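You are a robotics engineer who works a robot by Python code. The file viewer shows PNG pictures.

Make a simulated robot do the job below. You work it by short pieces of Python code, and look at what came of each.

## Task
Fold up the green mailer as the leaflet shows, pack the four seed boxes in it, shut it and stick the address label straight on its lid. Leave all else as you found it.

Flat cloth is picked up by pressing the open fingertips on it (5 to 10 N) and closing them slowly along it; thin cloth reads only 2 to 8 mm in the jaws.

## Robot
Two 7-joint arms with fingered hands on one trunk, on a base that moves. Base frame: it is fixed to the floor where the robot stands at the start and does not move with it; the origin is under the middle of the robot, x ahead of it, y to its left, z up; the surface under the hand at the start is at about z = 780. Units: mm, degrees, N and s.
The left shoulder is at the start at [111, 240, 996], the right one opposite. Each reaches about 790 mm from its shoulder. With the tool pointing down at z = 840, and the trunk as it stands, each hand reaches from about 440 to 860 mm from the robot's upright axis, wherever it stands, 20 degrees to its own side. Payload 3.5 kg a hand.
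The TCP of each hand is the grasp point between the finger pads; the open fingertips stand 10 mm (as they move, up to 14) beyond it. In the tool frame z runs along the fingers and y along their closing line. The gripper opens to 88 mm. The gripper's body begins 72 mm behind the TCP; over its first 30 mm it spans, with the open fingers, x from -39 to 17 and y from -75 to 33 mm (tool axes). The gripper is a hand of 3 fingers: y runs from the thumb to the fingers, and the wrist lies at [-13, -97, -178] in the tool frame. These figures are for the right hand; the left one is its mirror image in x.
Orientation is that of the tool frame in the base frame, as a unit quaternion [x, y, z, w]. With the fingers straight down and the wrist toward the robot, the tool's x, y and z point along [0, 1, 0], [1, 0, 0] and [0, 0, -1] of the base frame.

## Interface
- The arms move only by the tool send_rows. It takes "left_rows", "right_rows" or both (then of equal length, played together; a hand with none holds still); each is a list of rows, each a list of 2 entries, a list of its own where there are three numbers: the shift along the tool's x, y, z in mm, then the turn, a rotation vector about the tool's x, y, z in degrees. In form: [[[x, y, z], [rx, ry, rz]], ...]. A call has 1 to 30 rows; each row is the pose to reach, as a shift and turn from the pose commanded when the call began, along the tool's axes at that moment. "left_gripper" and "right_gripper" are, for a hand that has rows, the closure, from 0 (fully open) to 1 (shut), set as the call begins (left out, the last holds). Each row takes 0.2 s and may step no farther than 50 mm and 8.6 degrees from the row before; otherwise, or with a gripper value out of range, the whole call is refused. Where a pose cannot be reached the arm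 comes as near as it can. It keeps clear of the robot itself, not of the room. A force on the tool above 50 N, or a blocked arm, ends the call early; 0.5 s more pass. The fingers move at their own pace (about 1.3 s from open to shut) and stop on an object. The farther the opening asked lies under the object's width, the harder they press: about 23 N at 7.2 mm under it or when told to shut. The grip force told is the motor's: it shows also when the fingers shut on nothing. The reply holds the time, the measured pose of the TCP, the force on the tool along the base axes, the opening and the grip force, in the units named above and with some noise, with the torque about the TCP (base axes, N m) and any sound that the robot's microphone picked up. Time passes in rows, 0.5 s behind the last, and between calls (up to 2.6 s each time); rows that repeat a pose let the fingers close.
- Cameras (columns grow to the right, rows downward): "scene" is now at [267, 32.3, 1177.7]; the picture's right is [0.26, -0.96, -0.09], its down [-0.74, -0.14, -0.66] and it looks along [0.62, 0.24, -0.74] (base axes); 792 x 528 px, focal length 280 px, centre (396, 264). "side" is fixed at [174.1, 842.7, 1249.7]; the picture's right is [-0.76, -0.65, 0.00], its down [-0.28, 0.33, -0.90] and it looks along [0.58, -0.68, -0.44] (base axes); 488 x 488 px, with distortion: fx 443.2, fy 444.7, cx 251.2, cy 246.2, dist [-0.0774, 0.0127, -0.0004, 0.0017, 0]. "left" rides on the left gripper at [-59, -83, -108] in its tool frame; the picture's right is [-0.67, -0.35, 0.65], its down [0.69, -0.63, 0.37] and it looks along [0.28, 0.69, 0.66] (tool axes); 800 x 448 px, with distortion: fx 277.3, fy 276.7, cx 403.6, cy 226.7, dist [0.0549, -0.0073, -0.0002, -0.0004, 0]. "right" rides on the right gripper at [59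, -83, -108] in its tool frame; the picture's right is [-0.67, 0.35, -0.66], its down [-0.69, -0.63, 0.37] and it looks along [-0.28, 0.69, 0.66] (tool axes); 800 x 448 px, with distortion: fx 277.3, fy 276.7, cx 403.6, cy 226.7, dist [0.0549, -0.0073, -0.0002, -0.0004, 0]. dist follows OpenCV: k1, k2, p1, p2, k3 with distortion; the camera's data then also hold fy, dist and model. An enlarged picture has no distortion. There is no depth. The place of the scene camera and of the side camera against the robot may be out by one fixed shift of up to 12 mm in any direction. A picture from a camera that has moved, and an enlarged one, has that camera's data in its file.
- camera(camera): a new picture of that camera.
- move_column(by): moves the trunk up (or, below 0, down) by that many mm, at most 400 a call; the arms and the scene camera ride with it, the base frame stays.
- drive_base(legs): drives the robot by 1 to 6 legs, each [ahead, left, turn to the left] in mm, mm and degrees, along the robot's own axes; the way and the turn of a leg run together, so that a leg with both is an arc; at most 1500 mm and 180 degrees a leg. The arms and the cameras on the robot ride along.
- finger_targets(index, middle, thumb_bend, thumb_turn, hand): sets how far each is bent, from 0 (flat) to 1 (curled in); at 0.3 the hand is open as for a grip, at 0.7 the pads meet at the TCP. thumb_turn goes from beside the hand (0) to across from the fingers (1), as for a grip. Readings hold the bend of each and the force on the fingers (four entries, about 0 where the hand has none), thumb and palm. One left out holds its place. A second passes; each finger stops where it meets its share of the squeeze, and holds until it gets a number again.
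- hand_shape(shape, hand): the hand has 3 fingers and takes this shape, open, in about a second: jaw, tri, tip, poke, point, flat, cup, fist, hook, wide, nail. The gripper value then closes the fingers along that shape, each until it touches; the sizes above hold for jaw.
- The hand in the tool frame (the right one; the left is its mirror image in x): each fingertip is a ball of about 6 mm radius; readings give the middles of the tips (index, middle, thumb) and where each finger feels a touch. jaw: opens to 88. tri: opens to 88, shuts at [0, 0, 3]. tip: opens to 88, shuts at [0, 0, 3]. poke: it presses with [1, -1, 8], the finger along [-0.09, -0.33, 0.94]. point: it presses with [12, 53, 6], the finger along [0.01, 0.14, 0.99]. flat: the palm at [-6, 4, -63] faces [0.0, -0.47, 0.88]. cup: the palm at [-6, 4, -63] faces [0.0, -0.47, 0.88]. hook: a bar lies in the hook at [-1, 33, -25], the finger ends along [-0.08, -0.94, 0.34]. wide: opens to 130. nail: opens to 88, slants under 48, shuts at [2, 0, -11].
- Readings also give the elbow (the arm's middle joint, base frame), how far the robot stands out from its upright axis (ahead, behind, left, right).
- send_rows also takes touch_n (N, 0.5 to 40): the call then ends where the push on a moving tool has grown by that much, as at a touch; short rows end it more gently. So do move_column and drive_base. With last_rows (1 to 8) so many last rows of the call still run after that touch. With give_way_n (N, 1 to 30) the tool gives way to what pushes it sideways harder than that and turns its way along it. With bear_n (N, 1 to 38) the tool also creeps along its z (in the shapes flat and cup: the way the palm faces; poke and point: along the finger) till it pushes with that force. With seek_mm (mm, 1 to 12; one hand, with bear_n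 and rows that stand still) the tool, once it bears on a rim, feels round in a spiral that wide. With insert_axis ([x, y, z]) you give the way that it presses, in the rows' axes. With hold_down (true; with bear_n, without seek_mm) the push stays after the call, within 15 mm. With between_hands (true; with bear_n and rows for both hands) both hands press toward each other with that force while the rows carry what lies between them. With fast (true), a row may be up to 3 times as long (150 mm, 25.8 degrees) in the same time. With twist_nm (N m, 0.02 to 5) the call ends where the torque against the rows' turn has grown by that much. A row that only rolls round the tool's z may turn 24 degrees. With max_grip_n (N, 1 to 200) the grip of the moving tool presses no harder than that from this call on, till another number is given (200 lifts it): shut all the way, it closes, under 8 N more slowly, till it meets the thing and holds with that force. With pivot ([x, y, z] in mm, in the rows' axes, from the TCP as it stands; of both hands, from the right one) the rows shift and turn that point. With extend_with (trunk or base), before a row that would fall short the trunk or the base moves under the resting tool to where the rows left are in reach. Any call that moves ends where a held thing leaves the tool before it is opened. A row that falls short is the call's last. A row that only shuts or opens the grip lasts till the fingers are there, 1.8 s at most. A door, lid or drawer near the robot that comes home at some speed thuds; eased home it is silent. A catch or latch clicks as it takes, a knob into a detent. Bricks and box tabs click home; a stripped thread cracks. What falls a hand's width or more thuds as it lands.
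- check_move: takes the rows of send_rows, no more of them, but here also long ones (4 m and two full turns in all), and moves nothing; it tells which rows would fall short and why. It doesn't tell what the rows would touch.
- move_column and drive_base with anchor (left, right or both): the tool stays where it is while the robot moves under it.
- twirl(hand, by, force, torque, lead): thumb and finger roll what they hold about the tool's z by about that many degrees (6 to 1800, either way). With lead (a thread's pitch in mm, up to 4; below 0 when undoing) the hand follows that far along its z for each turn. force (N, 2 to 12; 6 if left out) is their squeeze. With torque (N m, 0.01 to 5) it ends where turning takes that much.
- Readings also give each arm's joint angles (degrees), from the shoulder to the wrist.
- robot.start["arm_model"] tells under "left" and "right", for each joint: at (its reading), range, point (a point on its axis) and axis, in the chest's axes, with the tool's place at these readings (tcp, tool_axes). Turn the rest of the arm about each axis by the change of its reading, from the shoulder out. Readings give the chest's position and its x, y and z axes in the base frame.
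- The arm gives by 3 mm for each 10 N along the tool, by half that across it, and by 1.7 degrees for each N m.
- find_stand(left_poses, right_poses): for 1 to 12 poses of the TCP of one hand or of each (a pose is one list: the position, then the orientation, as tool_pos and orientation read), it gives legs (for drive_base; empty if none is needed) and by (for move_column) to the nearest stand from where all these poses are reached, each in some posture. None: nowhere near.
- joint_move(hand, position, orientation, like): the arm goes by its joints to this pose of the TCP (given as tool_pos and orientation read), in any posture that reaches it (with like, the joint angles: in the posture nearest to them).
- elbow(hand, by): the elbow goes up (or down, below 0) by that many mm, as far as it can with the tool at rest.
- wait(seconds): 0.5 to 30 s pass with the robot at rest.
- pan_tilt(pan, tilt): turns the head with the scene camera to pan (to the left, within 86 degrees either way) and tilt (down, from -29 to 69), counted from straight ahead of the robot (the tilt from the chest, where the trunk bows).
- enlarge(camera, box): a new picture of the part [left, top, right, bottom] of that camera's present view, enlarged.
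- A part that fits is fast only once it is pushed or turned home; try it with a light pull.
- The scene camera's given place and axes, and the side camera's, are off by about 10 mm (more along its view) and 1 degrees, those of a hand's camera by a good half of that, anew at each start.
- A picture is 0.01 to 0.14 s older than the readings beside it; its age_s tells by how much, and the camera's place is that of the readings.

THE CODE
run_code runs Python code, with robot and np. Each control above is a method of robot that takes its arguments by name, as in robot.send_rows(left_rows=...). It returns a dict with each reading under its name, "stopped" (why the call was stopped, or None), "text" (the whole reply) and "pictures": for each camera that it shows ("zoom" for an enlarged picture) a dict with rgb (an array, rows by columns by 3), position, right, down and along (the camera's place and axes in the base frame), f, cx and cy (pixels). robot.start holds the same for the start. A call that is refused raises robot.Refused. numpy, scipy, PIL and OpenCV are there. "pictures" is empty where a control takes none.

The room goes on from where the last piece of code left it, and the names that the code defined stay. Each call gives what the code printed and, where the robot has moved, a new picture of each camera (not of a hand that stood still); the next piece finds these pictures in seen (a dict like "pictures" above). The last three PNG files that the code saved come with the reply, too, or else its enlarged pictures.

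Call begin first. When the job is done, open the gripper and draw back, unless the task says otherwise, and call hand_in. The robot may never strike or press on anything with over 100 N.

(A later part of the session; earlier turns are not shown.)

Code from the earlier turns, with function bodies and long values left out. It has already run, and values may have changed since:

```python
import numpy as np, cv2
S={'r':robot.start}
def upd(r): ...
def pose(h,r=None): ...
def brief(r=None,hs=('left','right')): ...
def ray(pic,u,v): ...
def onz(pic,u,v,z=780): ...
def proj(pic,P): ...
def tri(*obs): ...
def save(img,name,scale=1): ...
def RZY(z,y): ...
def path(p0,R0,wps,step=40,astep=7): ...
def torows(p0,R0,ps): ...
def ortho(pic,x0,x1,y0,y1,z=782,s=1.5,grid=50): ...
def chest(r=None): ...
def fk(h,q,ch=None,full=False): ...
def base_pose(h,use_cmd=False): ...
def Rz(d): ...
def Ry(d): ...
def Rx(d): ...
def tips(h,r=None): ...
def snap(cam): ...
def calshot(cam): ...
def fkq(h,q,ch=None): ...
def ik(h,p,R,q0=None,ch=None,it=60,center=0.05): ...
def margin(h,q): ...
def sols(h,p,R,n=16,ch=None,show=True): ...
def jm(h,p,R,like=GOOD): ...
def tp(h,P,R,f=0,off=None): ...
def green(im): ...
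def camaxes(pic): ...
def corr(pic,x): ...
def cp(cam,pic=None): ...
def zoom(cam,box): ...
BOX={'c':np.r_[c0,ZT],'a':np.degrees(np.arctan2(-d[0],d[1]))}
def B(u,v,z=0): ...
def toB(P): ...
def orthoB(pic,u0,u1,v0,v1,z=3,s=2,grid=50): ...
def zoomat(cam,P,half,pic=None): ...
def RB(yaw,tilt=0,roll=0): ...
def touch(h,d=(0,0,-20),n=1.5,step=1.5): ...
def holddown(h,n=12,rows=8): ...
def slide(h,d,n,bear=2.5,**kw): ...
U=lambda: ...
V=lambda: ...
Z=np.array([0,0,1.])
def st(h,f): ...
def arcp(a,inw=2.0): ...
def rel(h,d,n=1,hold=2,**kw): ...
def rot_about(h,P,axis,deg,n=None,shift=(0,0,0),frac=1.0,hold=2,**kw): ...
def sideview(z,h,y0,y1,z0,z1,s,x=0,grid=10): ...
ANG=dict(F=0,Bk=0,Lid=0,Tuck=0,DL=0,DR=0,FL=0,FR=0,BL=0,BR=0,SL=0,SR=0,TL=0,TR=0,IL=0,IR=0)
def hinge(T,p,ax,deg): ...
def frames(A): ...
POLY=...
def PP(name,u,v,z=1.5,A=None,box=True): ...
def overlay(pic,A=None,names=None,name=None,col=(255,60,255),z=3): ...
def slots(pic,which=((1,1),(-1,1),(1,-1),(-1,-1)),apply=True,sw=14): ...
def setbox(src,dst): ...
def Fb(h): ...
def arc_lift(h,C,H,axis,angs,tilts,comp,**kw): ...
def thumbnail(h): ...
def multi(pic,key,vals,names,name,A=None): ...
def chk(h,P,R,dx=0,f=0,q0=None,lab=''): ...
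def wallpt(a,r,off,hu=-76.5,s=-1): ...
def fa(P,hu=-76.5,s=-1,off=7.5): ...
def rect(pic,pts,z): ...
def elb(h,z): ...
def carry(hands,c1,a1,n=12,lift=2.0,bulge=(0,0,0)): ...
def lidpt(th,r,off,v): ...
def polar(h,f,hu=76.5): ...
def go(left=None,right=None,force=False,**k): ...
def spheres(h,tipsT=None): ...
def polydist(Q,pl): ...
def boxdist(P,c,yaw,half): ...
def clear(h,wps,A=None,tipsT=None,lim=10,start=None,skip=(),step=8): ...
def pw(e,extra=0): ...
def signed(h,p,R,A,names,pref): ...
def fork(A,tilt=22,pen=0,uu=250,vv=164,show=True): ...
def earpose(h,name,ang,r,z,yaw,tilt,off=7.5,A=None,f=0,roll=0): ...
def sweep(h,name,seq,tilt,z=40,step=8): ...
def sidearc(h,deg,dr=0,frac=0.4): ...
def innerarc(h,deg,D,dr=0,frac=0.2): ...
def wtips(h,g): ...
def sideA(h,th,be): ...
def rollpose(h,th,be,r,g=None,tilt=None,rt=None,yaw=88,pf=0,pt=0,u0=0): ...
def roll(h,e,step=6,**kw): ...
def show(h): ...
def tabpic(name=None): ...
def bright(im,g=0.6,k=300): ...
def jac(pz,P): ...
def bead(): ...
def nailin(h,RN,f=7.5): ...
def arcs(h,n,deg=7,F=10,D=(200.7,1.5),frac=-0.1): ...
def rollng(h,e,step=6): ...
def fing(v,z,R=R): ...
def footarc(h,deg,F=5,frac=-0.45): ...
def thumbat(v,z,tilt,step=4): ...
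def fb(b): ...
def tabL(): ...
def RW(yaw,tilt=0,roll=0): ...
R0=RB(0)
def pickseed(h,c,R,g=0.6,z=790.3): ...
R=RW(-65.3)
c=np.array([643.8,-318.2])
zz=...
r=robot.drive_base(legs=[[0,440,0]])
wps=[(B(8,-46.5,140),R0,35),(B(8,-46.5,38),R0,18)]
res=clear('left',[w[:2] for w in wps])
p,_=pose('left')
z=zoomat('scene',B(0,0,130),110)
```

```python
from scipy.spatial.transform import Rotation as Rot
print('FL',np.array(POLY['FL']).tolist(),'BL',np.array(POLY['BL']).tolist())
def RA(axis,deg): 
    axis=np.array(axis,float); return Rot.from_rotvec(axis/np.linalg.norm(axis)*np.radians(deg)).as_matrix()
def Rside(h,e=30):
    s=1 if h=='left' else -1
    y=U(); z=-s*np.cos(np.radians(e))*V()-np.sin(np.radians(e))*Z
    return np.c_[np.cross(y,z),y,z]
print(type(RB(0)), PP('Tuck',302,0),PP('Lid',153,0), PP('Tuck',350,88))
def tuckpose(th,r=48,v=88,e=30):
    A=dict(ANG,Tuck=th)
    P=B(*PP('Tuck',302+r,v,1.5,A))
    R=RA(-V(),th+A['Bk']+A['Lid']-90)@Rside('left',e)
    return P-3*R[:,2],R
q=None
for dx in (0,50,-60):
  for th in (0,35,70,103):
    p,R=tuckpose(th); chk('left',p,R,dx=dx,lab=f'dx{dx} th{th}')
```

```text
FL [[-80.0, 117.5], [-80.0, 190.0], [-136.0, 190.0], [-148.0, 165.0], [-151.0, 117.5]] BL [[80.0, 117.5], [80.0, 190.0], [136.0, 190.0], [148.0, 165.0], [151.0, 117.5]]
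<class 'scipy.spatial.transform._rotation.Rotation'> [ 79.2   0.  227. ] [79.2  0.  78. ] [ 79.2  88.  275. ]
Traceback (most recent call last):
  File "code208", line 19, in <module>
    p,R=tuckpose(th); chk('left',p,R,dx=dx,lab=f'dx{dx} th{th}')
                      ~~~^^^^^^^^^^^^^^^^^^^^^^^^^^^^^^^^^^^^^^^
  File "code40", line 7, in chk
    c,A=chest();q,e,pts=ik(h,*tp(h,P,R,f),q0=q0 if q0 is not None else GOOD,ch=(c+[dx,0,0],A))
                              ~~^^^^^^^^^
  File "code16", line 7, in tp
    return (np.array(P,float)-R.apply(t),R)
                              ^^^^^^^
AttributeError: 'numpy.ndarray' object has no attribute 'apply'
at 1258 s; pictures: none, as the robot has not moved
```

```python
def RA(axis,deg): 
    axis=np.array(axis,float); return Rot.from_rotvec(axis/np.linalg.norm(axis)*np.radians(deg))
def Rside(h,e=30):
    s=1 if h=='left' else -1
    y=U(); z=-s*np.cos(np.radians(e))*V()-np.sin(np.radians(e))*Z
    return Rot.from_matrix(np.c_[np.cross(y,z),y,z])
def tuckpose(th,r=48,v=88,e=30,A0=None):
    A=dict(A0 or ANG,Tuck=th)
    P=B(*PP('Tuck',302+r,v,1.5,A))
    R=RA(-V(),th+A['Bk']+A['Lid']-90)*Rside('left',e)
    return P-3*R.apply([0,0,1]),R
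for dx in (0,50,-60):
  for th in (0,35,70,103):
    p,R=tuckpose(th); chk('left',p,R,dx=dx,lab=f'dx{dx} th{th}')
for yaw in (60,80):
    chk('right',B(-47,-40,12),RB(yaw),lab=f'hold {yaw}')
    print(clear('right',[(B(-47,-40,130),RB(yaw)),(B(-47,-40,13),RB(yaw))],start=(B(-47,-40,140),RB(yaw)),A=dict(ANG,Tuck=103,DL=135),lim=25))
print(S['r']['left_joint angles'])
```

```text
dx0 th0 [ 50.  54. -17. 108.  84. -62.  92.] err 0 mg 36 elb [408. 718. 999.] wr [ 608.  559. 1131.] cam [ 635.  465. 1158.]
dx0 th35 [ 31.  43. -11. 116.  54. -31.  60.] err 0 mg 28 elb [345. 699. 911.] wr [ 562.  552. 1029.] cam [ 571.  456. 1059.]
dx0 th70 [ 31.  48. -29. 101.  33.  26.  25.] err 0 mg 43 elb [341. 711. 920.] wr [582. 555. 919.] cam [575. 457. 941.]
dx0 th103 [ 43.  40. -39.  69.   2.  76.   4.] err 0 mg 63 elb [396. 663. 921.] wr [655. 565. 843.] cam [639. 466. 851.]
dx50 th0 [ 43.  58. -13. 120.  82. -63.  99.] err 0 mg 24 elb [430. 739. 996.] wr [ 608.  559. 1131.] cam [ 635.  465. 1158.]
dx50 th35 [ 23.  44.  -8. 127.  49. -35.  66.] err 0 mg 17 elb [359. 709. 900.] wr [ 562.  552. 1029.] cam [ 571.  456. 1059.]
dx50 th70 [ 20.  45. -22. 112.  27.  20.  29.] err 0 mg 32 elb [343. 713. 897.] wr [582. 555. 919.] cam [575. 457. 941.]
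dx50 th103 [ 32.  42. -33.  83.  -0.  69.   5.] err 0 mg 61 elb [400. 684. 901.] wr [655. 565. 843.] cam [639. 466. 851.]
dx-60 th0 [ 58.  48. -19.  92.  87. -62.  81.] err 0 mg 52 elb [ 383.  684. 1005.] wr [ 608.  559. 1131.] cam [ 635.  465. 1158.]
dx-60 th35 [ 40.  43. -16. 101.  63. -26.  49.] err 0 mg 43 elb [327. 686. 933.] wr [ 562.  552. 1029.] cam [ 571.  456. 1059.]
dx-60 th70 [ 46.  50. -43.  86.  40.  36.  22.] err 0 mg 58 elb [338. 701. 960.] wr [582. 555. 919.] cam [575. 457. 941.]
dx-60 th103 [ 57.  33. -48.  43.   1.  89.   3.] err 0 mg 41 elb [393. 613. 951.] wr [655. 565. 843.] cam [639. 466. 851.]
hold 60 [ 62.  32. -52.  86.  86. -69.   5.] err 0 mg 55 elb [460. -54. 964.] wr [641. 168. 972.] cam [580. 208. 902.]
  clear right {'F': (1.5, 'th1', '17/17'), 'floor': (0.4, 'mid3', '17/17'), 'table': (3.4, 'mid3', '17/17'), 'TR': (23.0, 'flange', '17/17'), 'IR': (23.0, 'flange', '17/17')}
{'F': (1.5, 'th1', '17/17'), 'floor': (0.4, 'mid3', '17/17'), 'table': (3.4, 'mid3', '17/17'), 'TR': (23.0, 'flange', '17/17'), 'IR': (23.0, 'flange', '17/17')}
hold 80 [ 63.  27. -47.  75. 102. -79. -21.] err 0 mg 50 elb [467. -30. 963.] wr [676. 168. 972.] cam [605. 184. 902.]
  clear right {'Tuck': (15.2, 'wrist', '11/17'), 'F': (8.0, 'th1', '17/17'), 'floor': (0.4, 'mid3', '17/17'), 'table': (3.4, 'mid3', '17/17'), 'SR': (24.6, 'flange', '17/17'), 'TR': (22.3, 'flange', '17/17'), 'IR': (22.3, 'flange', '17/17')}
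{'Tuck': (15.2, 'wrist', '11/17'), 'F': (8.0, 'th1', '17/17'), 'floor': (0.4, 'mid3', '17/17'), 'table': (3.4, 'mid3', '17/17'), 'SR': (24.6, 'flange', '17/17'), 'TR': (22.3, 'flange', '17/17'), 'IR': (22.3, 'flange', '17/17')}
[76.8, 91.4, -61.0, 120.5, 117.7, -57.5, 10.8]
at 1258 s; pictures: none, as the robot has not moved
```

```python
r=robot.drive_base(legs=[[-50,0,0]]); upd(r); print(r['robot x, y, heading'])
Rh=RB(80)
wps=[(B(-60,-60,150),Rh,40),(B(-44,-40,120),Rh,25),(B(-44,-40,22),Rh,18)]
res=clear('right',[w[:2] for w in wps],lim=6)
go(right=wps[:2],hold=1,right_gripper=1.0,max_grip_n=12)
elb('right',1080)
print(S['r']['right_fingertips'])
if not res:
    go(right=wps[2:],hold=1,touch_n=3)
    touch('right',(0,0,-12),2.5)
    show('right'); print(S['r']['right_elbow'])
```

```text
[84.7, 275.6, -1.0]
  clear right ok
t 1262.0 stopped: None
  right p [664.7, 267.5, 899.8] z [-0.0, 0.0, -1.0] y [0.04, 1.0, -0.0] F [0.2, -0.2, 0.4] gap 0.1 g 11.9 ff [0.1, 0.0, 0.0, 0.1, 0.1, 0.0]
elbow right [460.5, -27.3, 1079.1] [85.8, 34.2, -64.3, 67.6, 125.9, -74.4, -24.2]
[[3.8, -3.6, 0.8], [-10.1, 2.9, 3.9], [-3.4, -0.9, 1.0]]
t 1267.4 stopped: None
  right p [664.7, 267.9, 799.2] z [-0.0, 0.0, -1.0] y [0.04, 1.0, -0.0] F [0.1, -0.4, -0.1] gap 0.1 g 12.1 ff [0.0, 0.1, 0.0, 0.0, 0.0, 0.1]
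t 1269.3 stopped: stopped in row 7 (right hand): the force on the tool changed by as much as was asked; the commanded pose now lies on the row's line, as far along as the tool got
  right p [664.9, 268.1, 793.2] z [-0.0, 0.0, -1.0] y [0.04, 1.0, -0.0] F [-0.7, -0.3, 0.6] gap 0.1 g 12.4 ff [0.0, 0.0, 0.0, 0.1, 0.0, 0.1]
    right off target [0.2 0.2 6. ] 0.0 deg; joints [77.1, 27.6, -65.6, 59.1, 120.1, -67.0, -35.6]
idx [-48.1 -42.9  12.8] thumb [-40.8 -37.7  14.1] F [-0.7 -0.2  0.6] ff [0.0, 0.0, 0.0, 0.1, 0.0, 0.1] gap 0.1 g 12.4 []
[450.9, -8.7, 1021.0]
at 1269 s; pictures: scene, right, left, side
```

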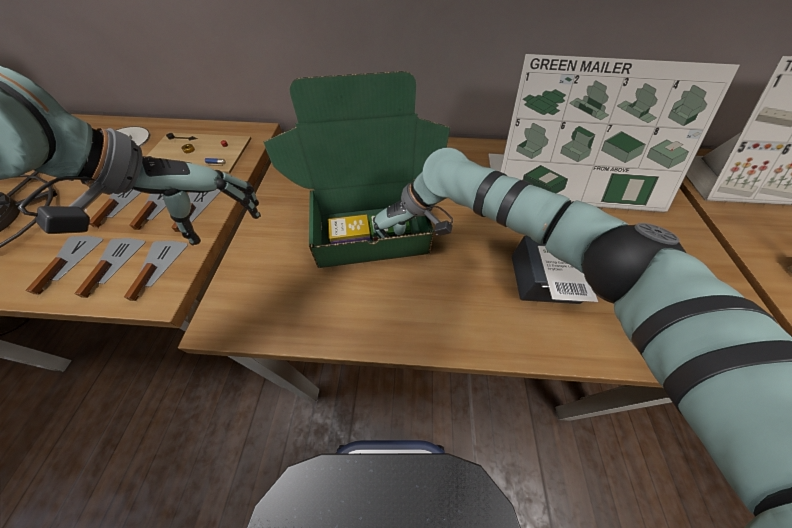

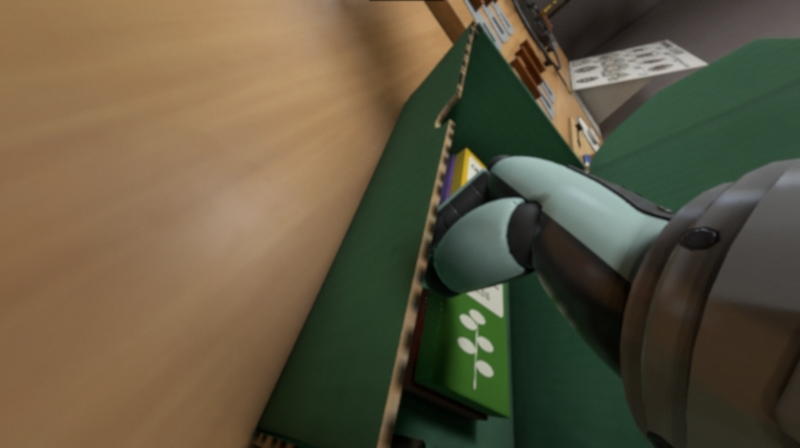

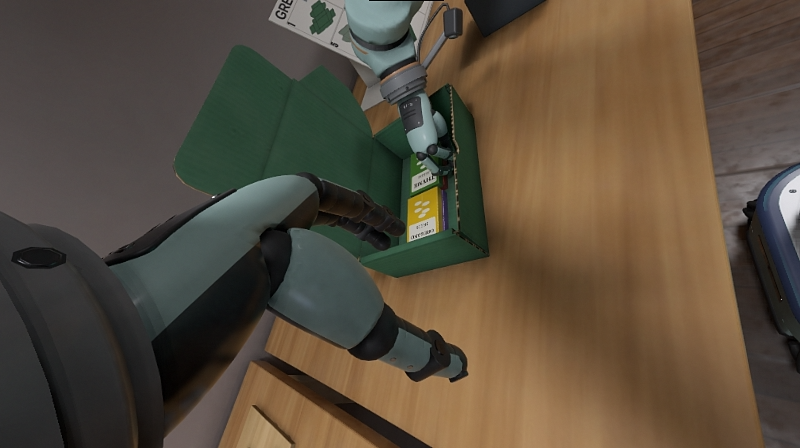

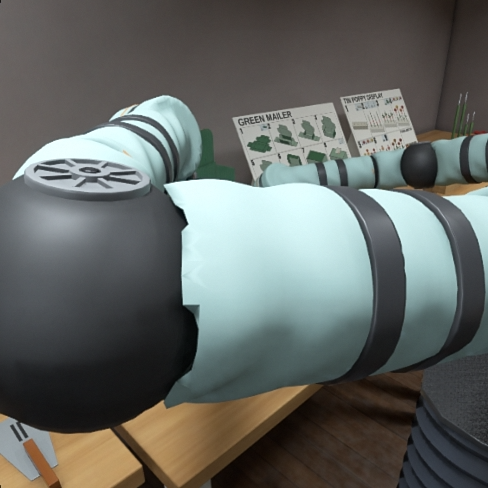

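```python
holddown('right',12); show('right')
p0,Rt0=tuckpose(0); zt=Rt0.apply([0,0,1])
wps=[(B(20,230,290),RA(U(),-25)*RB(-30),35),(p0-60*zt,Rt0,30)]
res=clear('left',[w[:2] for w in wps],lim=15)
if not res:
    go(left=wps,hold=2,left_gripper=0.5,astep=8)
    print(S['r']['left_elbow'],S['r']['left_joint angles'],S['r']['left_fingertips'])
    pl=cp('left',snap('left')); overlay(pl,name='a.png')
```

```text
t 1272.7 stopped: None
  right p [662.1, 269.9, 791.4] z [0.01, 0.0, -1.0] y [0.03, 1.0, 0.0] F [-0.9, 1.8, 12.2] gap 0.1 g 11.6 ff [0.0, 22.5, 0.1, 0.1, 0.0, 0.0]
idx [-49.4 -38.5  10.8] thumb [-41.3 -35.2  12.6] F [-0.6  1.9 12.2] ff [0.0, 22.5, 0.1, 0.1, 0.0, 0.0] gap 0.1 g 11.6 []
  clear left ok
t 1276.1 stopped: None
  left p [761.3, 462.5, 1087.5] z [0.12, -0.86, -0.5] y [0.99, 0.14, 0.0] F [-0.2, -0.3, 0.7] gap 44.1 g 0.0 ff [0.0, 0.0, 0.0, 0.0, 0.0, 0.0]
    left off target [ 0.6 -1.7  2. ] 0.2 deg; joints [86.8, 72.8, -67.2, 83.7, 123.4, -32.0, 57.6]
[380.7, 732.2, 1155.7] [86.8, 72.8, -67.2, 83.7, 123.4, -32.0, 57.6] [[-4.9, 28.3, 4.1], [8.7, 28.3, 3.5], [0.2, -28.6, 2.5]]
at 1276 s; pictures: scene, left, side, a.png
```

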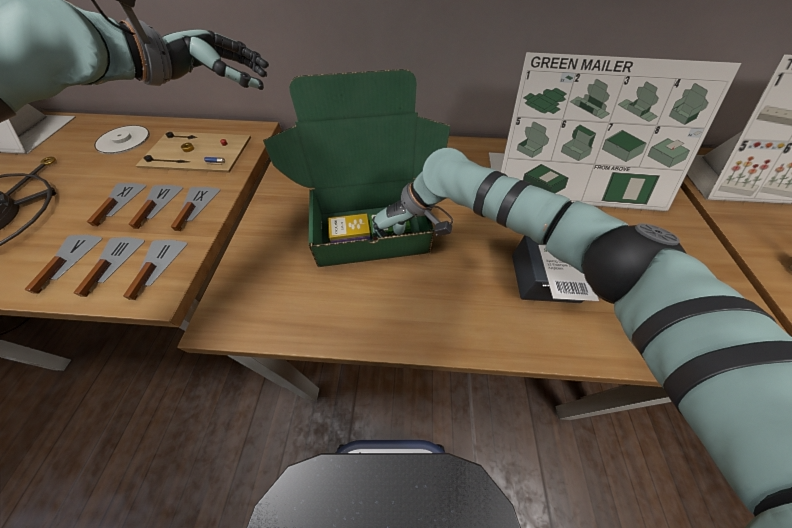

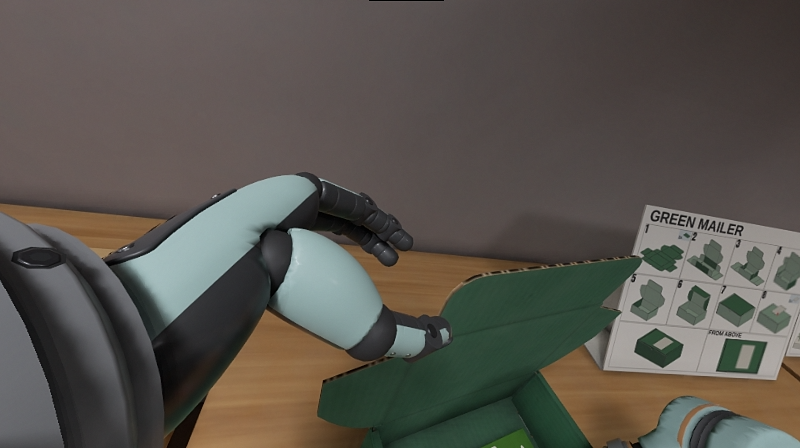

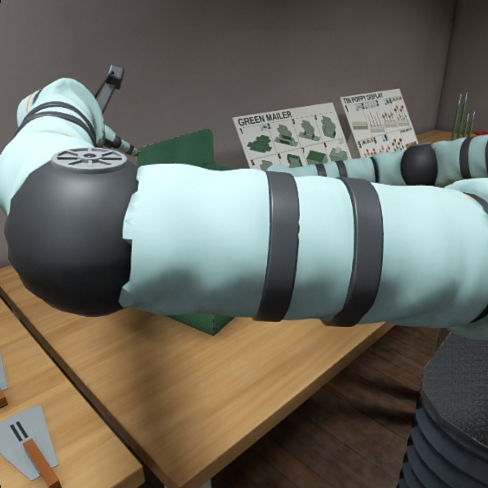

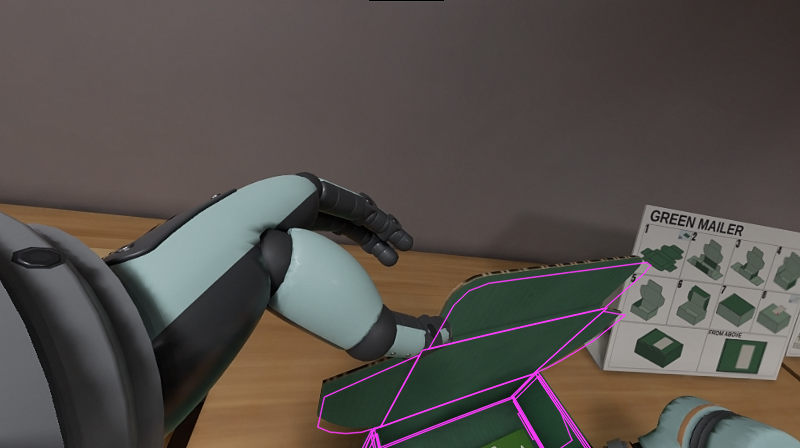

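```python
zl=zoom('left',[300,230,660,432]); zs=zoom('scene',[255,55,465,195])
save(bright(zl['rgb']),'a.png',1.5); save(bright(zs['rgb']),'b.png',1.5)
```

```text
at 1276 s; pictures: a.png, b.png
```

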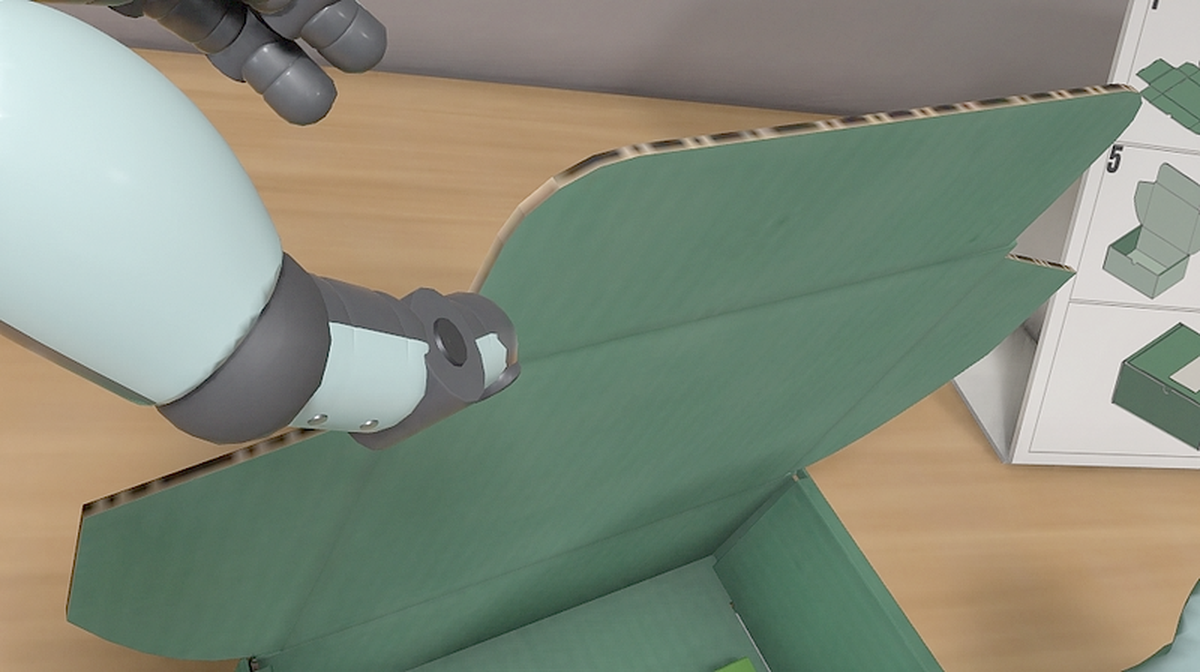

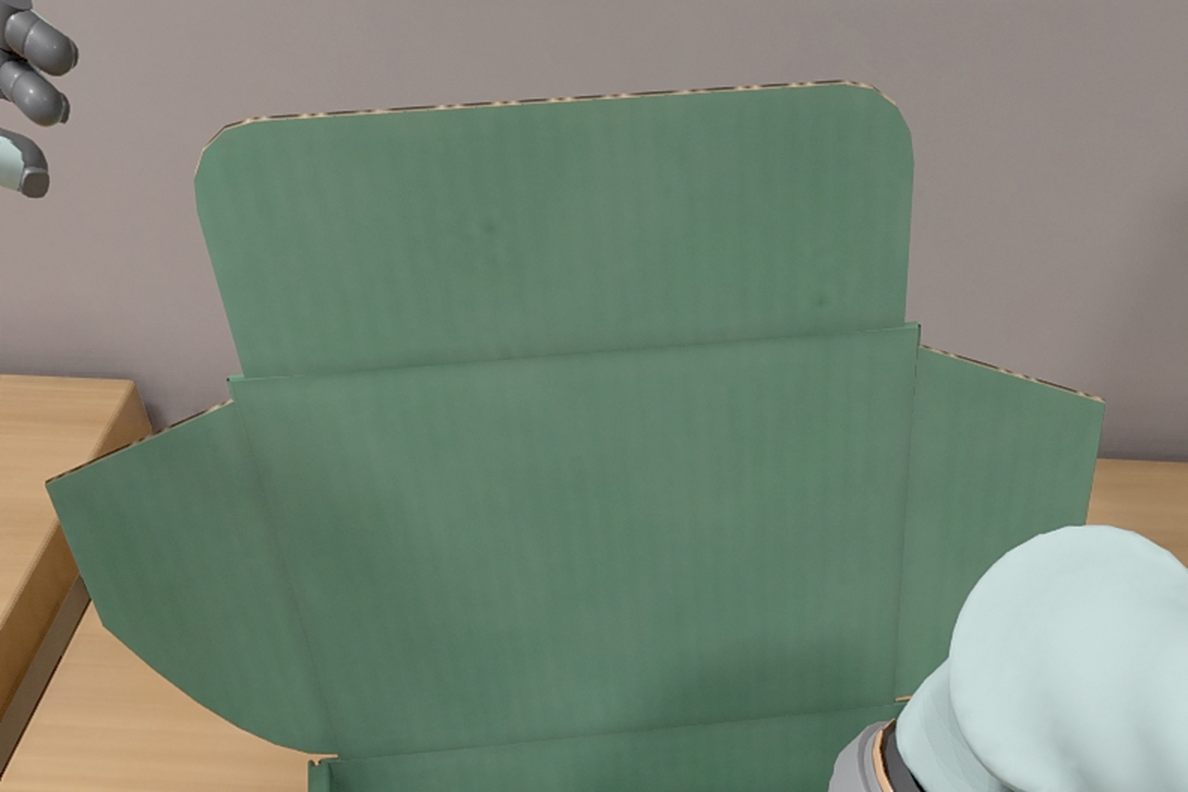

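```python
def T2(pa,a,pb,b,s=1.5):
    P,e=tri((pa,a[0]/s,a[1]/s),(pb,b[0]/s,b[1]/s)); return toB(P).round(1),np.round(e,1)
for n,a,b in [('DL top',(84,514),(48,486)),('DL bot',(68,620),(103,626)),('DR top',(1073,273),(1104,403)),('lid R',(1016,245),(917,327)),('DR root',(1007,257),(919,347)),('tuck L',(625,161),(246,124)),('tuck R',(1125,91),(848,84)),('tuckL2',(558,188),(223,132))]:
    print(n,T2(zl,a,zs,b))
print(PP('DL',272,177,3),PP('DR',272,-177,3),PP('Lid',302,-110,3),PP('Tuck',373,86,3))
```

```text
DL top (array([ 85.7, 177.3, 194.9]), array([1., 1.]))
DL bot (array([ 83.3, 177.3, 143. ]), array([1.2, 1.2]))
DR top (array([  81.9, -175.1,  196.9]), array([0.1, 0.1]))
lid R (array([  82.2, -107.4,  228. ]), array([0.5, 0.5]))
DR root (array([  81.7, -108.5,  221.9]), array([0.7, 0.7]))
tuck L (array([ 82.8,  86.6, 297.2]), array([0.4, 0.4]))
tuck R (array([ 84.1, -82.3, 297.7]), array([0.1, 0.1]))
tuckL2 (array([ 85.7,  95.6, 291.6]), array([2.7, 2.7]))
[ 76.5 177.  197. ] [  77.7 -177.   197. ] [  77.7 -110.   227. ] [ 77.7  86.  298. ]
at 1276 s; pictures: none, as the robot has not moved
```

```python
ANG.update(Lid=0,DL=-1,DR=0); BOX['c']=B(0,1,0)
def tuckA(th):
    lam=2+13*np.clip((th-35)/68,0,1)
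    bk=88-(lam-2)*0.45
    return dict(ANG,Bk=bk,Lid=90-lam-bk,Tuck=th),lam
def tuckpose(th,r=48,v=86,e=30):
    A,lam=tuckA(th)
    P=B(*PP('Tuck',302+r,v,1.5,A))
    R=RA(-V(),min(th-lam,80))*Rside('left',e)
    return P-3*R.apply([0,0,1]),R
p0,Rt0=tuckpose(0)
go(left=[(p0,Rt0,12)],hold=2,touch_n=4)
go(left=[(p0,Rt0)],hold=8,left_gripper=1.0,max_grip_n=18)
show('left'); print(S['r']['left_fingertips'])
if 0.5<S['r']['left_finger_gap']<6 or max(S['r']['left_finger forces'])>3:
    for ths in ((6,12,18,25),(32,38,44,50)):
        go(left=[tuckpose(t) for t in ths],hold=2,astep=4)
        show('left')
    pl=cp('left',snap('left')); overlay(pl,A=tuckA(50)[0],name='a.png')
    overlay(zoom('scene',[255,55,465,195]),A=tuckA(50)[0],name='b.png')
```

```text
t 1279.2 stopped: None
  left p [775.8, 414.6, 1054.6] z [0.1, -0.86, -0.49] y [0.99, 0.14, -0.03] F [-0.2, -1.2, 0.5] gap 44.1 g 0.1 ff [0.1, 0.1, 0.0, 0.1, 0.1, 0.0]
t 1281.4 stopped: None
  left p [775.3, 411.0, 1054.3] z [0.1, -0.86, -0.5] y [0.99, 0.13, -0.04] F [0.1, 0.4, 0.2] gap 0.1 g 18.1 ff [9.6, 3.1, 0.1, 0.0, 12.8, 0.1]
idx [ 88.3  81.2 278.7] thumb [ 78.5  85.3 274.7] F [0.2 0.4 0.2] ff [9.6, 3.1, 0.1, 0.0, 12.8, 0.1] gap 0.1 g 18.1 []
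[[-5.8, 1.9, 3.1], [9.2, 3.4, 3.4], [0.0, -7.8, 1.8]]
t 1283.5 stopped: None
  left p [751.7, 408.6, 1053.4] z [0.32, -0.83, -0.46] y [0.91, 0.13, 0.39] F [0.4, -0.4, 3.6] gap 0.1 g 18.0 ff [15.1, 2.3, 0.0, 0.0, 17.5, 0.0]
    left off target [-2.3 -1.2  2. ] 0.4 deg; joints [69.0, 65.5, -53.2, 95.5, 48.4, -14.7, 95.9]
idx [ 64.4  82.3 277.4] thumb [ 56.1  85.3 272.4] F [ 0.3 -0.5  3.6] ff [15.1, 2.3, 0.0, 0.0, 17.5, 0.0] gap 0.1 g 18.0 []
t 1285.6 stopped: None
  left p [746.1, 410.0, 1045.5] z [0.47, -0.81, -0.35] y [0.7, 0.1, 0.71] F [-2.5, -2.7, 15.0] gap 0.1 g 17.5 ff [17.3, 3.4, 0.0, 0.1, 16.2, 0.1]
    left off target [-1.3  1.1  5.2] 0.3 deg; joints [50.9, 53.0, -32.5, 94.7, 22.7, -4.6, 82.8]
idx [ 59.6  83.  273.4] thumb [ 52.6  87.  266.2] F [-2.8 -2.3 15. ] ff [17.3, 3.4, 0.0, 0.1, 16.2, 0.1] gap 0.1 g 17.5 []
at 1286 s; pictures: scene, left, side, a.png, b.png
```

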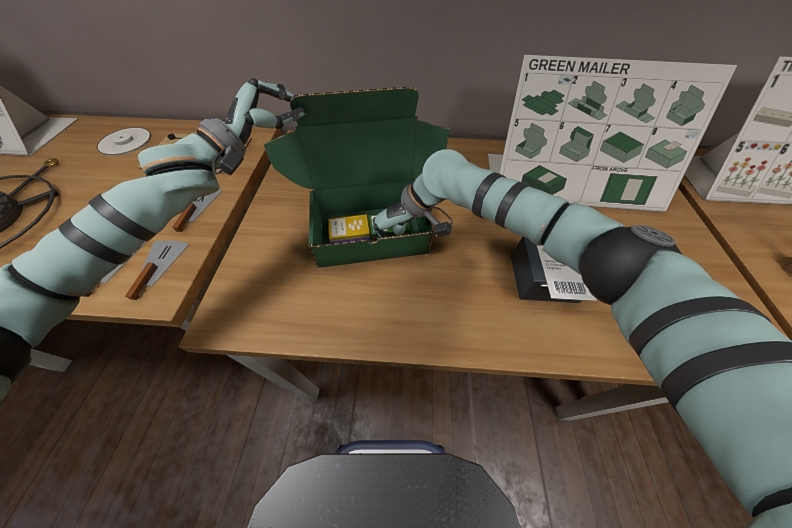

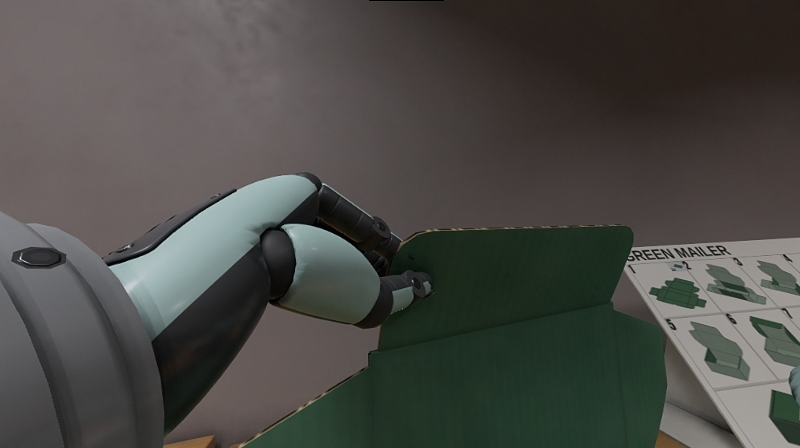

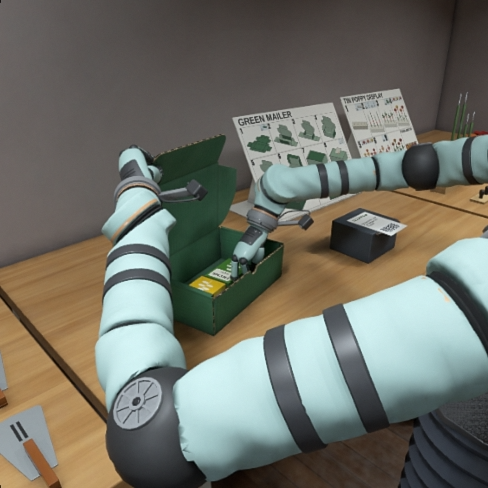

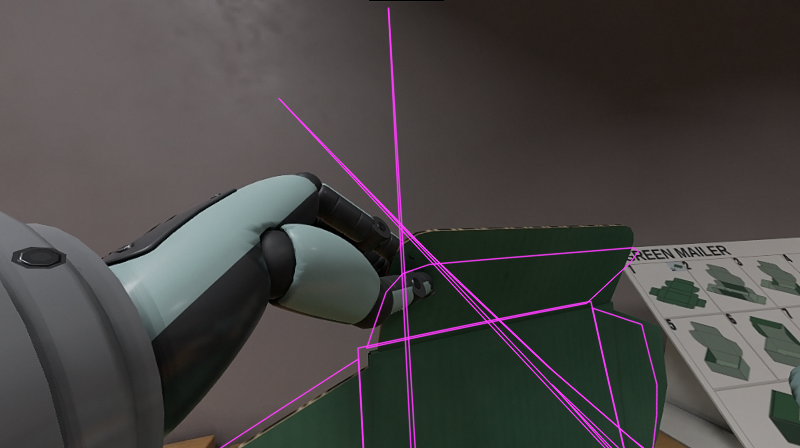

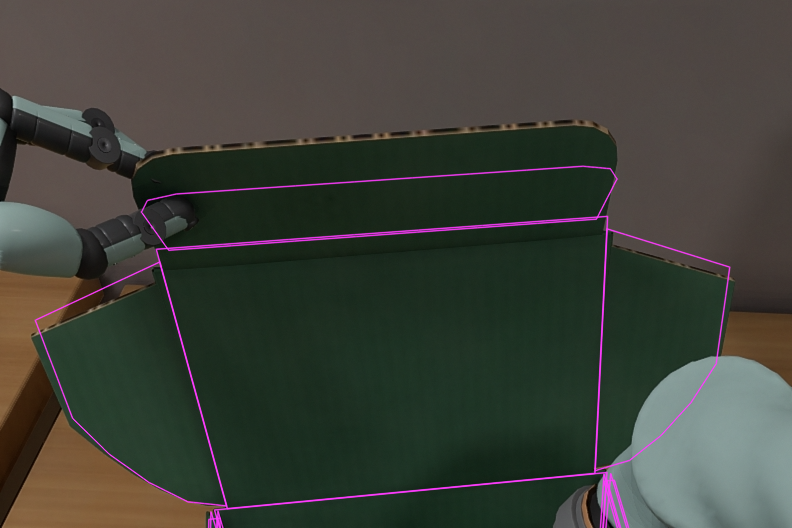

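```python
from scipy.optimize import least_squares
def fitA(obs,keys,A0=None,verbose=True):
    A0=dict(A0 or ANG)
    def res(x):
        A=dict(A0,**dict(zip(keys,x))); out=[]
        for pic,(n,u,v,z),px in obs:
            out+=list(np.ravel(proj(pic,B(*PP(n,u,v,z,A))))[:2]-np.array(px))
        return np.r_[out,0.05*(x-np.array([A0[k] for k in keys]))]
    s=least_squares(res,[A0[k] for k in keys]); A=dict(A0,**dict(zip(keys,s.x.round(1))))
    if verbose: print({k:A[k] for k in keys},'res',s.fun[:-len(keys)].round(1))
    return A
zs=zoom('scene',[255,55,465,195])
obs=[(zs,('Lid',302,110,3),(152,268)),(zs,('Lid',302,-110,3),(613,233)),(zs,('Tuck',373,86,3),(172,156)),(zs,('Tuck',373,-84,3),(572,126)),(zs,('DL',272,177,3),(31,337)),(zs,('DR',272,-177,3),(735,280)),(pl,('Lid',302,110,3),(370,352)),(pl,('Lid',302,-110,3),(612,304)),(pl,('Tuck',373,86,3),(428,232))]
A1=fitA(obs,['Bk','Lid','Tuck','DL','DR'],tuckA(50)[0])
print(PP('Tuck',302,0,1.5,A1),PP('Tuck',350,86,1.5,A1),S['r']['left_wrist_torque'])
```

```text
{'Bk': np.float64(90.5), 'Lid': np.float64(-0.9), 'Tuck': np.float64(26.4), 'DL': np.float64(-0.5), 'DR': np.float64(-1.7)} res [ 2.4 -0.5  1.4  0.2 -5.3 -1.8  7.2  1.5  0.6  0.1  1.1 -0.5 -3.6  4.3 -0.4 -0.3 -2.7  2.9]
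[ 76.9   0.  227. ] [ 55.8  86.  270.1] [-0.06, 0.1, -0.04]
at 1286 s; pictures: 1707_zoom.png
```

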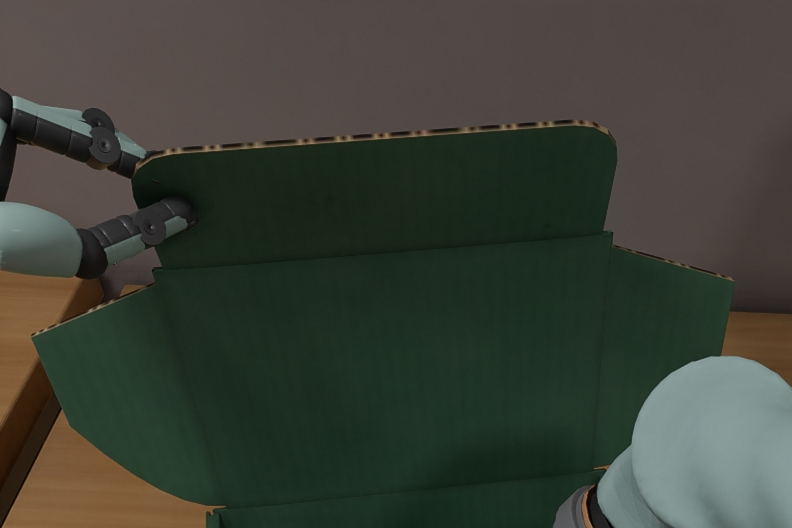

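```python
def tuckpose(th,r=48,v=86,e=30,lead=8):
    A,lam=tuckA(th)
    P=B(*PP('Tuck',302+r,v,1.5,A))
    R=RA(-V(),min(th-lam+lead,80))*Rside('left',e)
    return P-3*R.apply([0,0,1]),R
for t in (56,63,70):
    go(left=[tuckpose(t)],hold=2,astep=3,step=3,left_gripper=1.0,max_grip_n=23,quiet=True)
    show('left'); print(S['r']['left_wrist_torque'],S['r']['left_elbow'])
    if S['r']['left_wrist_force'][2]>24: break
pl=cp('left',snap('left'))
zs=zoom('scene',[255,55,465,195]); overlay(zs,A=tuckA(t)[0],name='b.png')
```

```text
idx [ 63.2  82.1 260.9] thumb [ 56.9  86.3 253. ] F [-1.3  1.7 10.9] ff [16.8, 9.6, 0.0, 0.0, 18.4, 0.1] gap 0.1 g 23.2 []
[-0.09, -0.12, 0.02] [362.1, 683.8, 954.2]
idx [ 61.8  83.7 258.1] thumb [ 55.5  86.9 251.1] F [-1.5 -0.2  9.7] ff [17.2, 11.8, 0.0, 0.0, 20.8, 0.1] gap 0.1 g 22.9 []
[-0.07, -0.02, 0.01] [356.6, 679.0, 940.8]
idx [ 62.7  82.6 255.3] thumb [ 57.3  85.9 247.8] F [-0.3  2.5  8.8] ff [17.4, 11.7, 0.0, 0.1, 21.2, 0.1] gap 0.1 g 22.9 []
[-0.06, -0.05, 0.0] [357.5, 667.3, 935.3]
at 1289 s; pictures: scene, left, side, b.png
```

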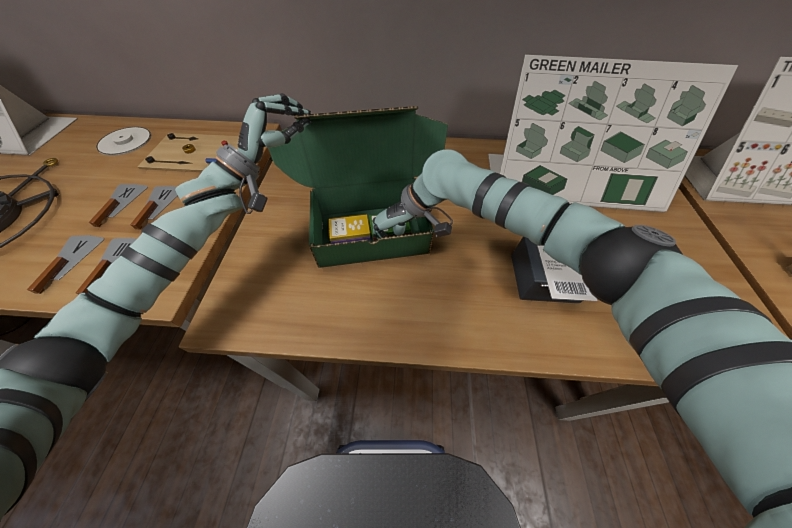

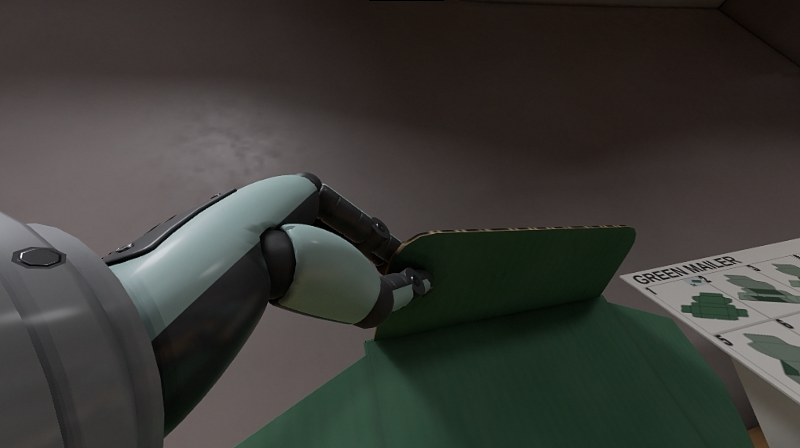

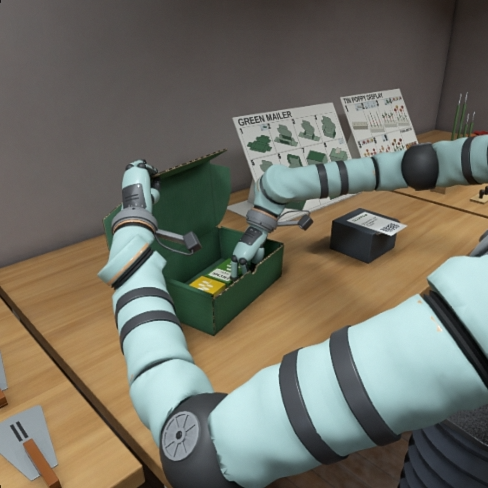

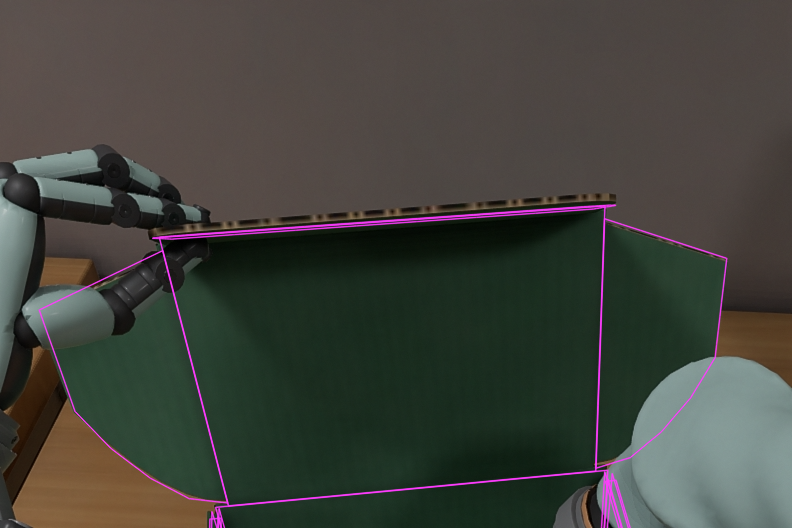

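```python
elb('left',975)
for t in (78,86,94,102):
    go(left=[tuckpose(t,lead=4)],hold=2,astep=3,step=3,quiet=True)
    show('left'); print(S['r']['left_wrist_torque'],S['r']['left_elbow'],S['r']['right_wrist_force'])
    if abs(S['r']['left_wrist_force'][2])>20 or S['r']['left_elbow'][2]<890: break
pl=cp('left',snap('left'))
zs=zoom('scene',[255,55,465,195]); overlay(zs,A=tuckA(t)[0],name='b.png')
zd=zoom('side',[90,120,330,360]); overlay(zd,A=tuckA(t)[0],name='c.png')
```

```text
elbow left [368.0, 687.4, 965.9] [49.9, 47.5, -36.5, 82.9, 31.7, 27.5, 35.8]
idx [ 63.7  82.2 250.9] thumb [ 60.5  85.3 241. ] F [0.4 4.5 8.1] ff [16.7, 11.6, 0.0, 0.0, 20.8, 0.1] gap 0.1 g 22.5 []
[-0.05, -0.08, 0.0] [367.8, 681.6, 959.5] [0.2, 0.7, 12.0]
idx [ 65.4  83.7 240.9] thumb [ 65.1  87.8 231.7] F [-0.5  3.7  7.7] ff [16.4, 10.8, 0.0, 0.1, 20.1, 0.0] gap 0.1 g 22.7 []
[-0.04, -0.09, 0.03] [375.0, 674.0, 963.3] [0.6, 1.3, 12.1]
idx [ 71.4  83.2 233.9] thumb [ 71.6  87.5 224.5] F [-1.5  3.3  7.1] ff [16.4, 11.5, 0.1, 0.0, 20.3, 0.0] gap 0.1 g 22.8 []
[-0.04, -0.16, 0.0] [381.2, 663.4, 962.7] [1.5, 0.5, 12.7]
idx [ 72.   80.6 229.8] thumb [ 74.2  85.4 220.1] F [-0.1  2.3  9.6] ff [14.3, 16.0, 0.0, 0.0, 20.4, 0.0] gap 0.1 g 22.8 []
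[-0.02, -0.29, 0.07] [384.2, 662.9, 958.7] [1.5, 0.0, 11.9]
at 1295 s; pictures: scene, left, side, b.png, c.png
```

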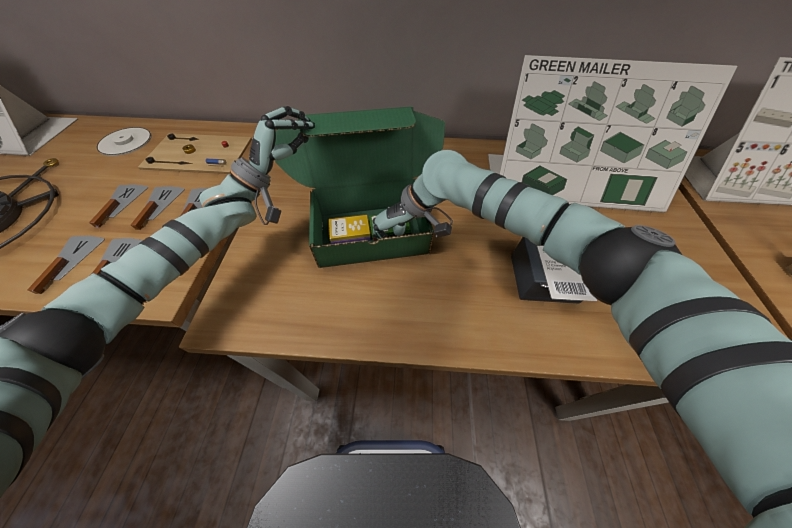

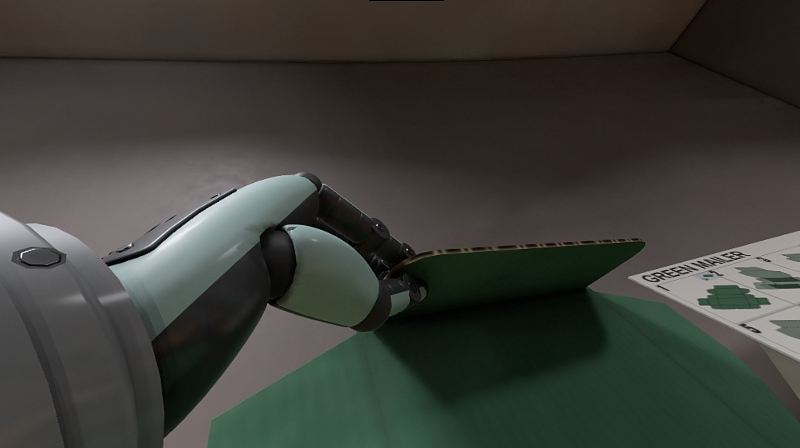

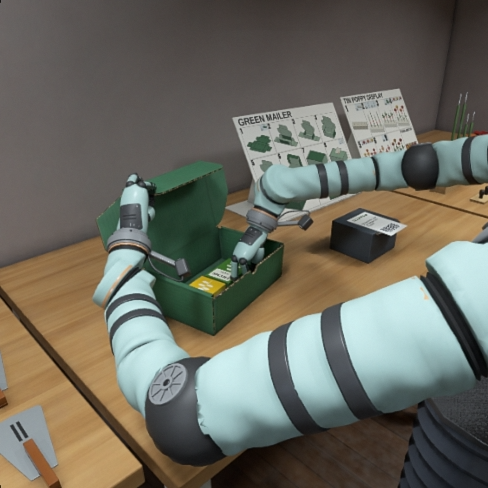

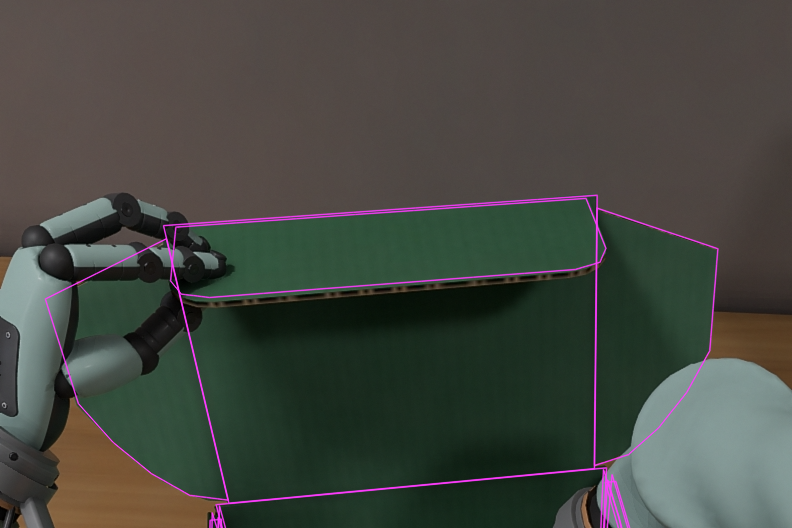

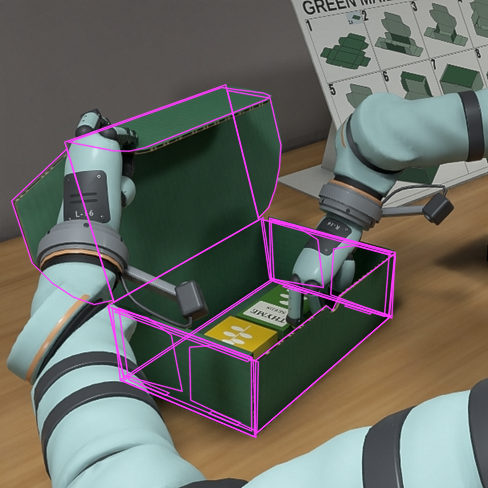

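```python
def tuckpose2(th,lam,r=48,v=86,e=30):
    bk=88-(lam-2)*0.45; A=dict(ANG,Bk=bk,Lid=90-lam-bk,Tuck=th)
    P=B(*PP('Tuck',302+r,v,1.5,A)); R=RA(-V(),min(th-lam,80))*Rside('left',e)
    return P-3*R.apply([0,0,1]),R
for t,l in ((92,10),(82,6),(74,3),(68,2)):
    go(left=[tuckpose2(t,l)],hold=2,astep=3,step=4,quiet=True); show('left')
    if S['r']['left_wrist_force'][2]<0.6: break
p,R=pose('left')
go(left=[(p,R)],hold=5,left_gripper=0.5)
go(left=[(p-60*R.apply([0,0,1]),R,15)],hold=1)
zs=zoom('scene',[255,55,465,195]); overlay(zs,A=dict(ANG,Tuck=68),name='b.png')
zd=zoom('side',[90,120,330,360]); overlay(zd,A=dict(ANG,Tuck=68),name='c.png')
```

```text
idx [ 60.4  82.9 233.3] thumb [ 60.5  86.8 224.1] F [-0.8  1.1  4.5] ff [13.5, 11.1, 0.0, 0.0, 19.6, 0.0] gap 0.1 g 22.9 []
idx [ 48.3  82.6 243.2] thumb [ 47.7  86.6 234.1] F [0.9 0.1 2.6] ff [13.5, 11.0, 0.0, 0.0, 21.0, 0.1] gap 0.1 g 23.2 []
idx [ 38.9  82.1 245.8] thumb [ 37.5  86.  236.8] F [-0.4  0.4  3.4] ff [13.2, 11.4, 0.1, 0.0, 21.1, 0.0] gap 0.1 g 23.5 []
idx [ 39.7  82.9 251.3] thumb [ 37.5  86.8 242.4] F [ 1.1 -1.9  1.5] ff [13.4, 8.9, 0.0, 0.0, 21.0, 0.1] gap 0.1 g 23.0 []
t 1302.9 stopped: None
  left p [730.3, 406.7, 1024.2] z [0.57, -0.8, -0.2] y [0.41, 0.06, 0.91] F [-0.3, 0.3, 0.0] gap 43.8 g 0.1 ff [0.0, 0.0, 0.0, 0.0, 0.0, 0.0]
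t 1304.4 stopped: None
  left p [695.4, 454.6, 1037.7] z [0.57, -0.79, -0.2] y [0.4, 0.06, 0.91] F [-0.1, 0.5, -0.3] gap 43.8 g 0.0 ff [0.1, 0.1, 0.0, 0.0, 0.0, 0.1]
at 1304 s; pictures: scene, left, side, b.png, c.png
```

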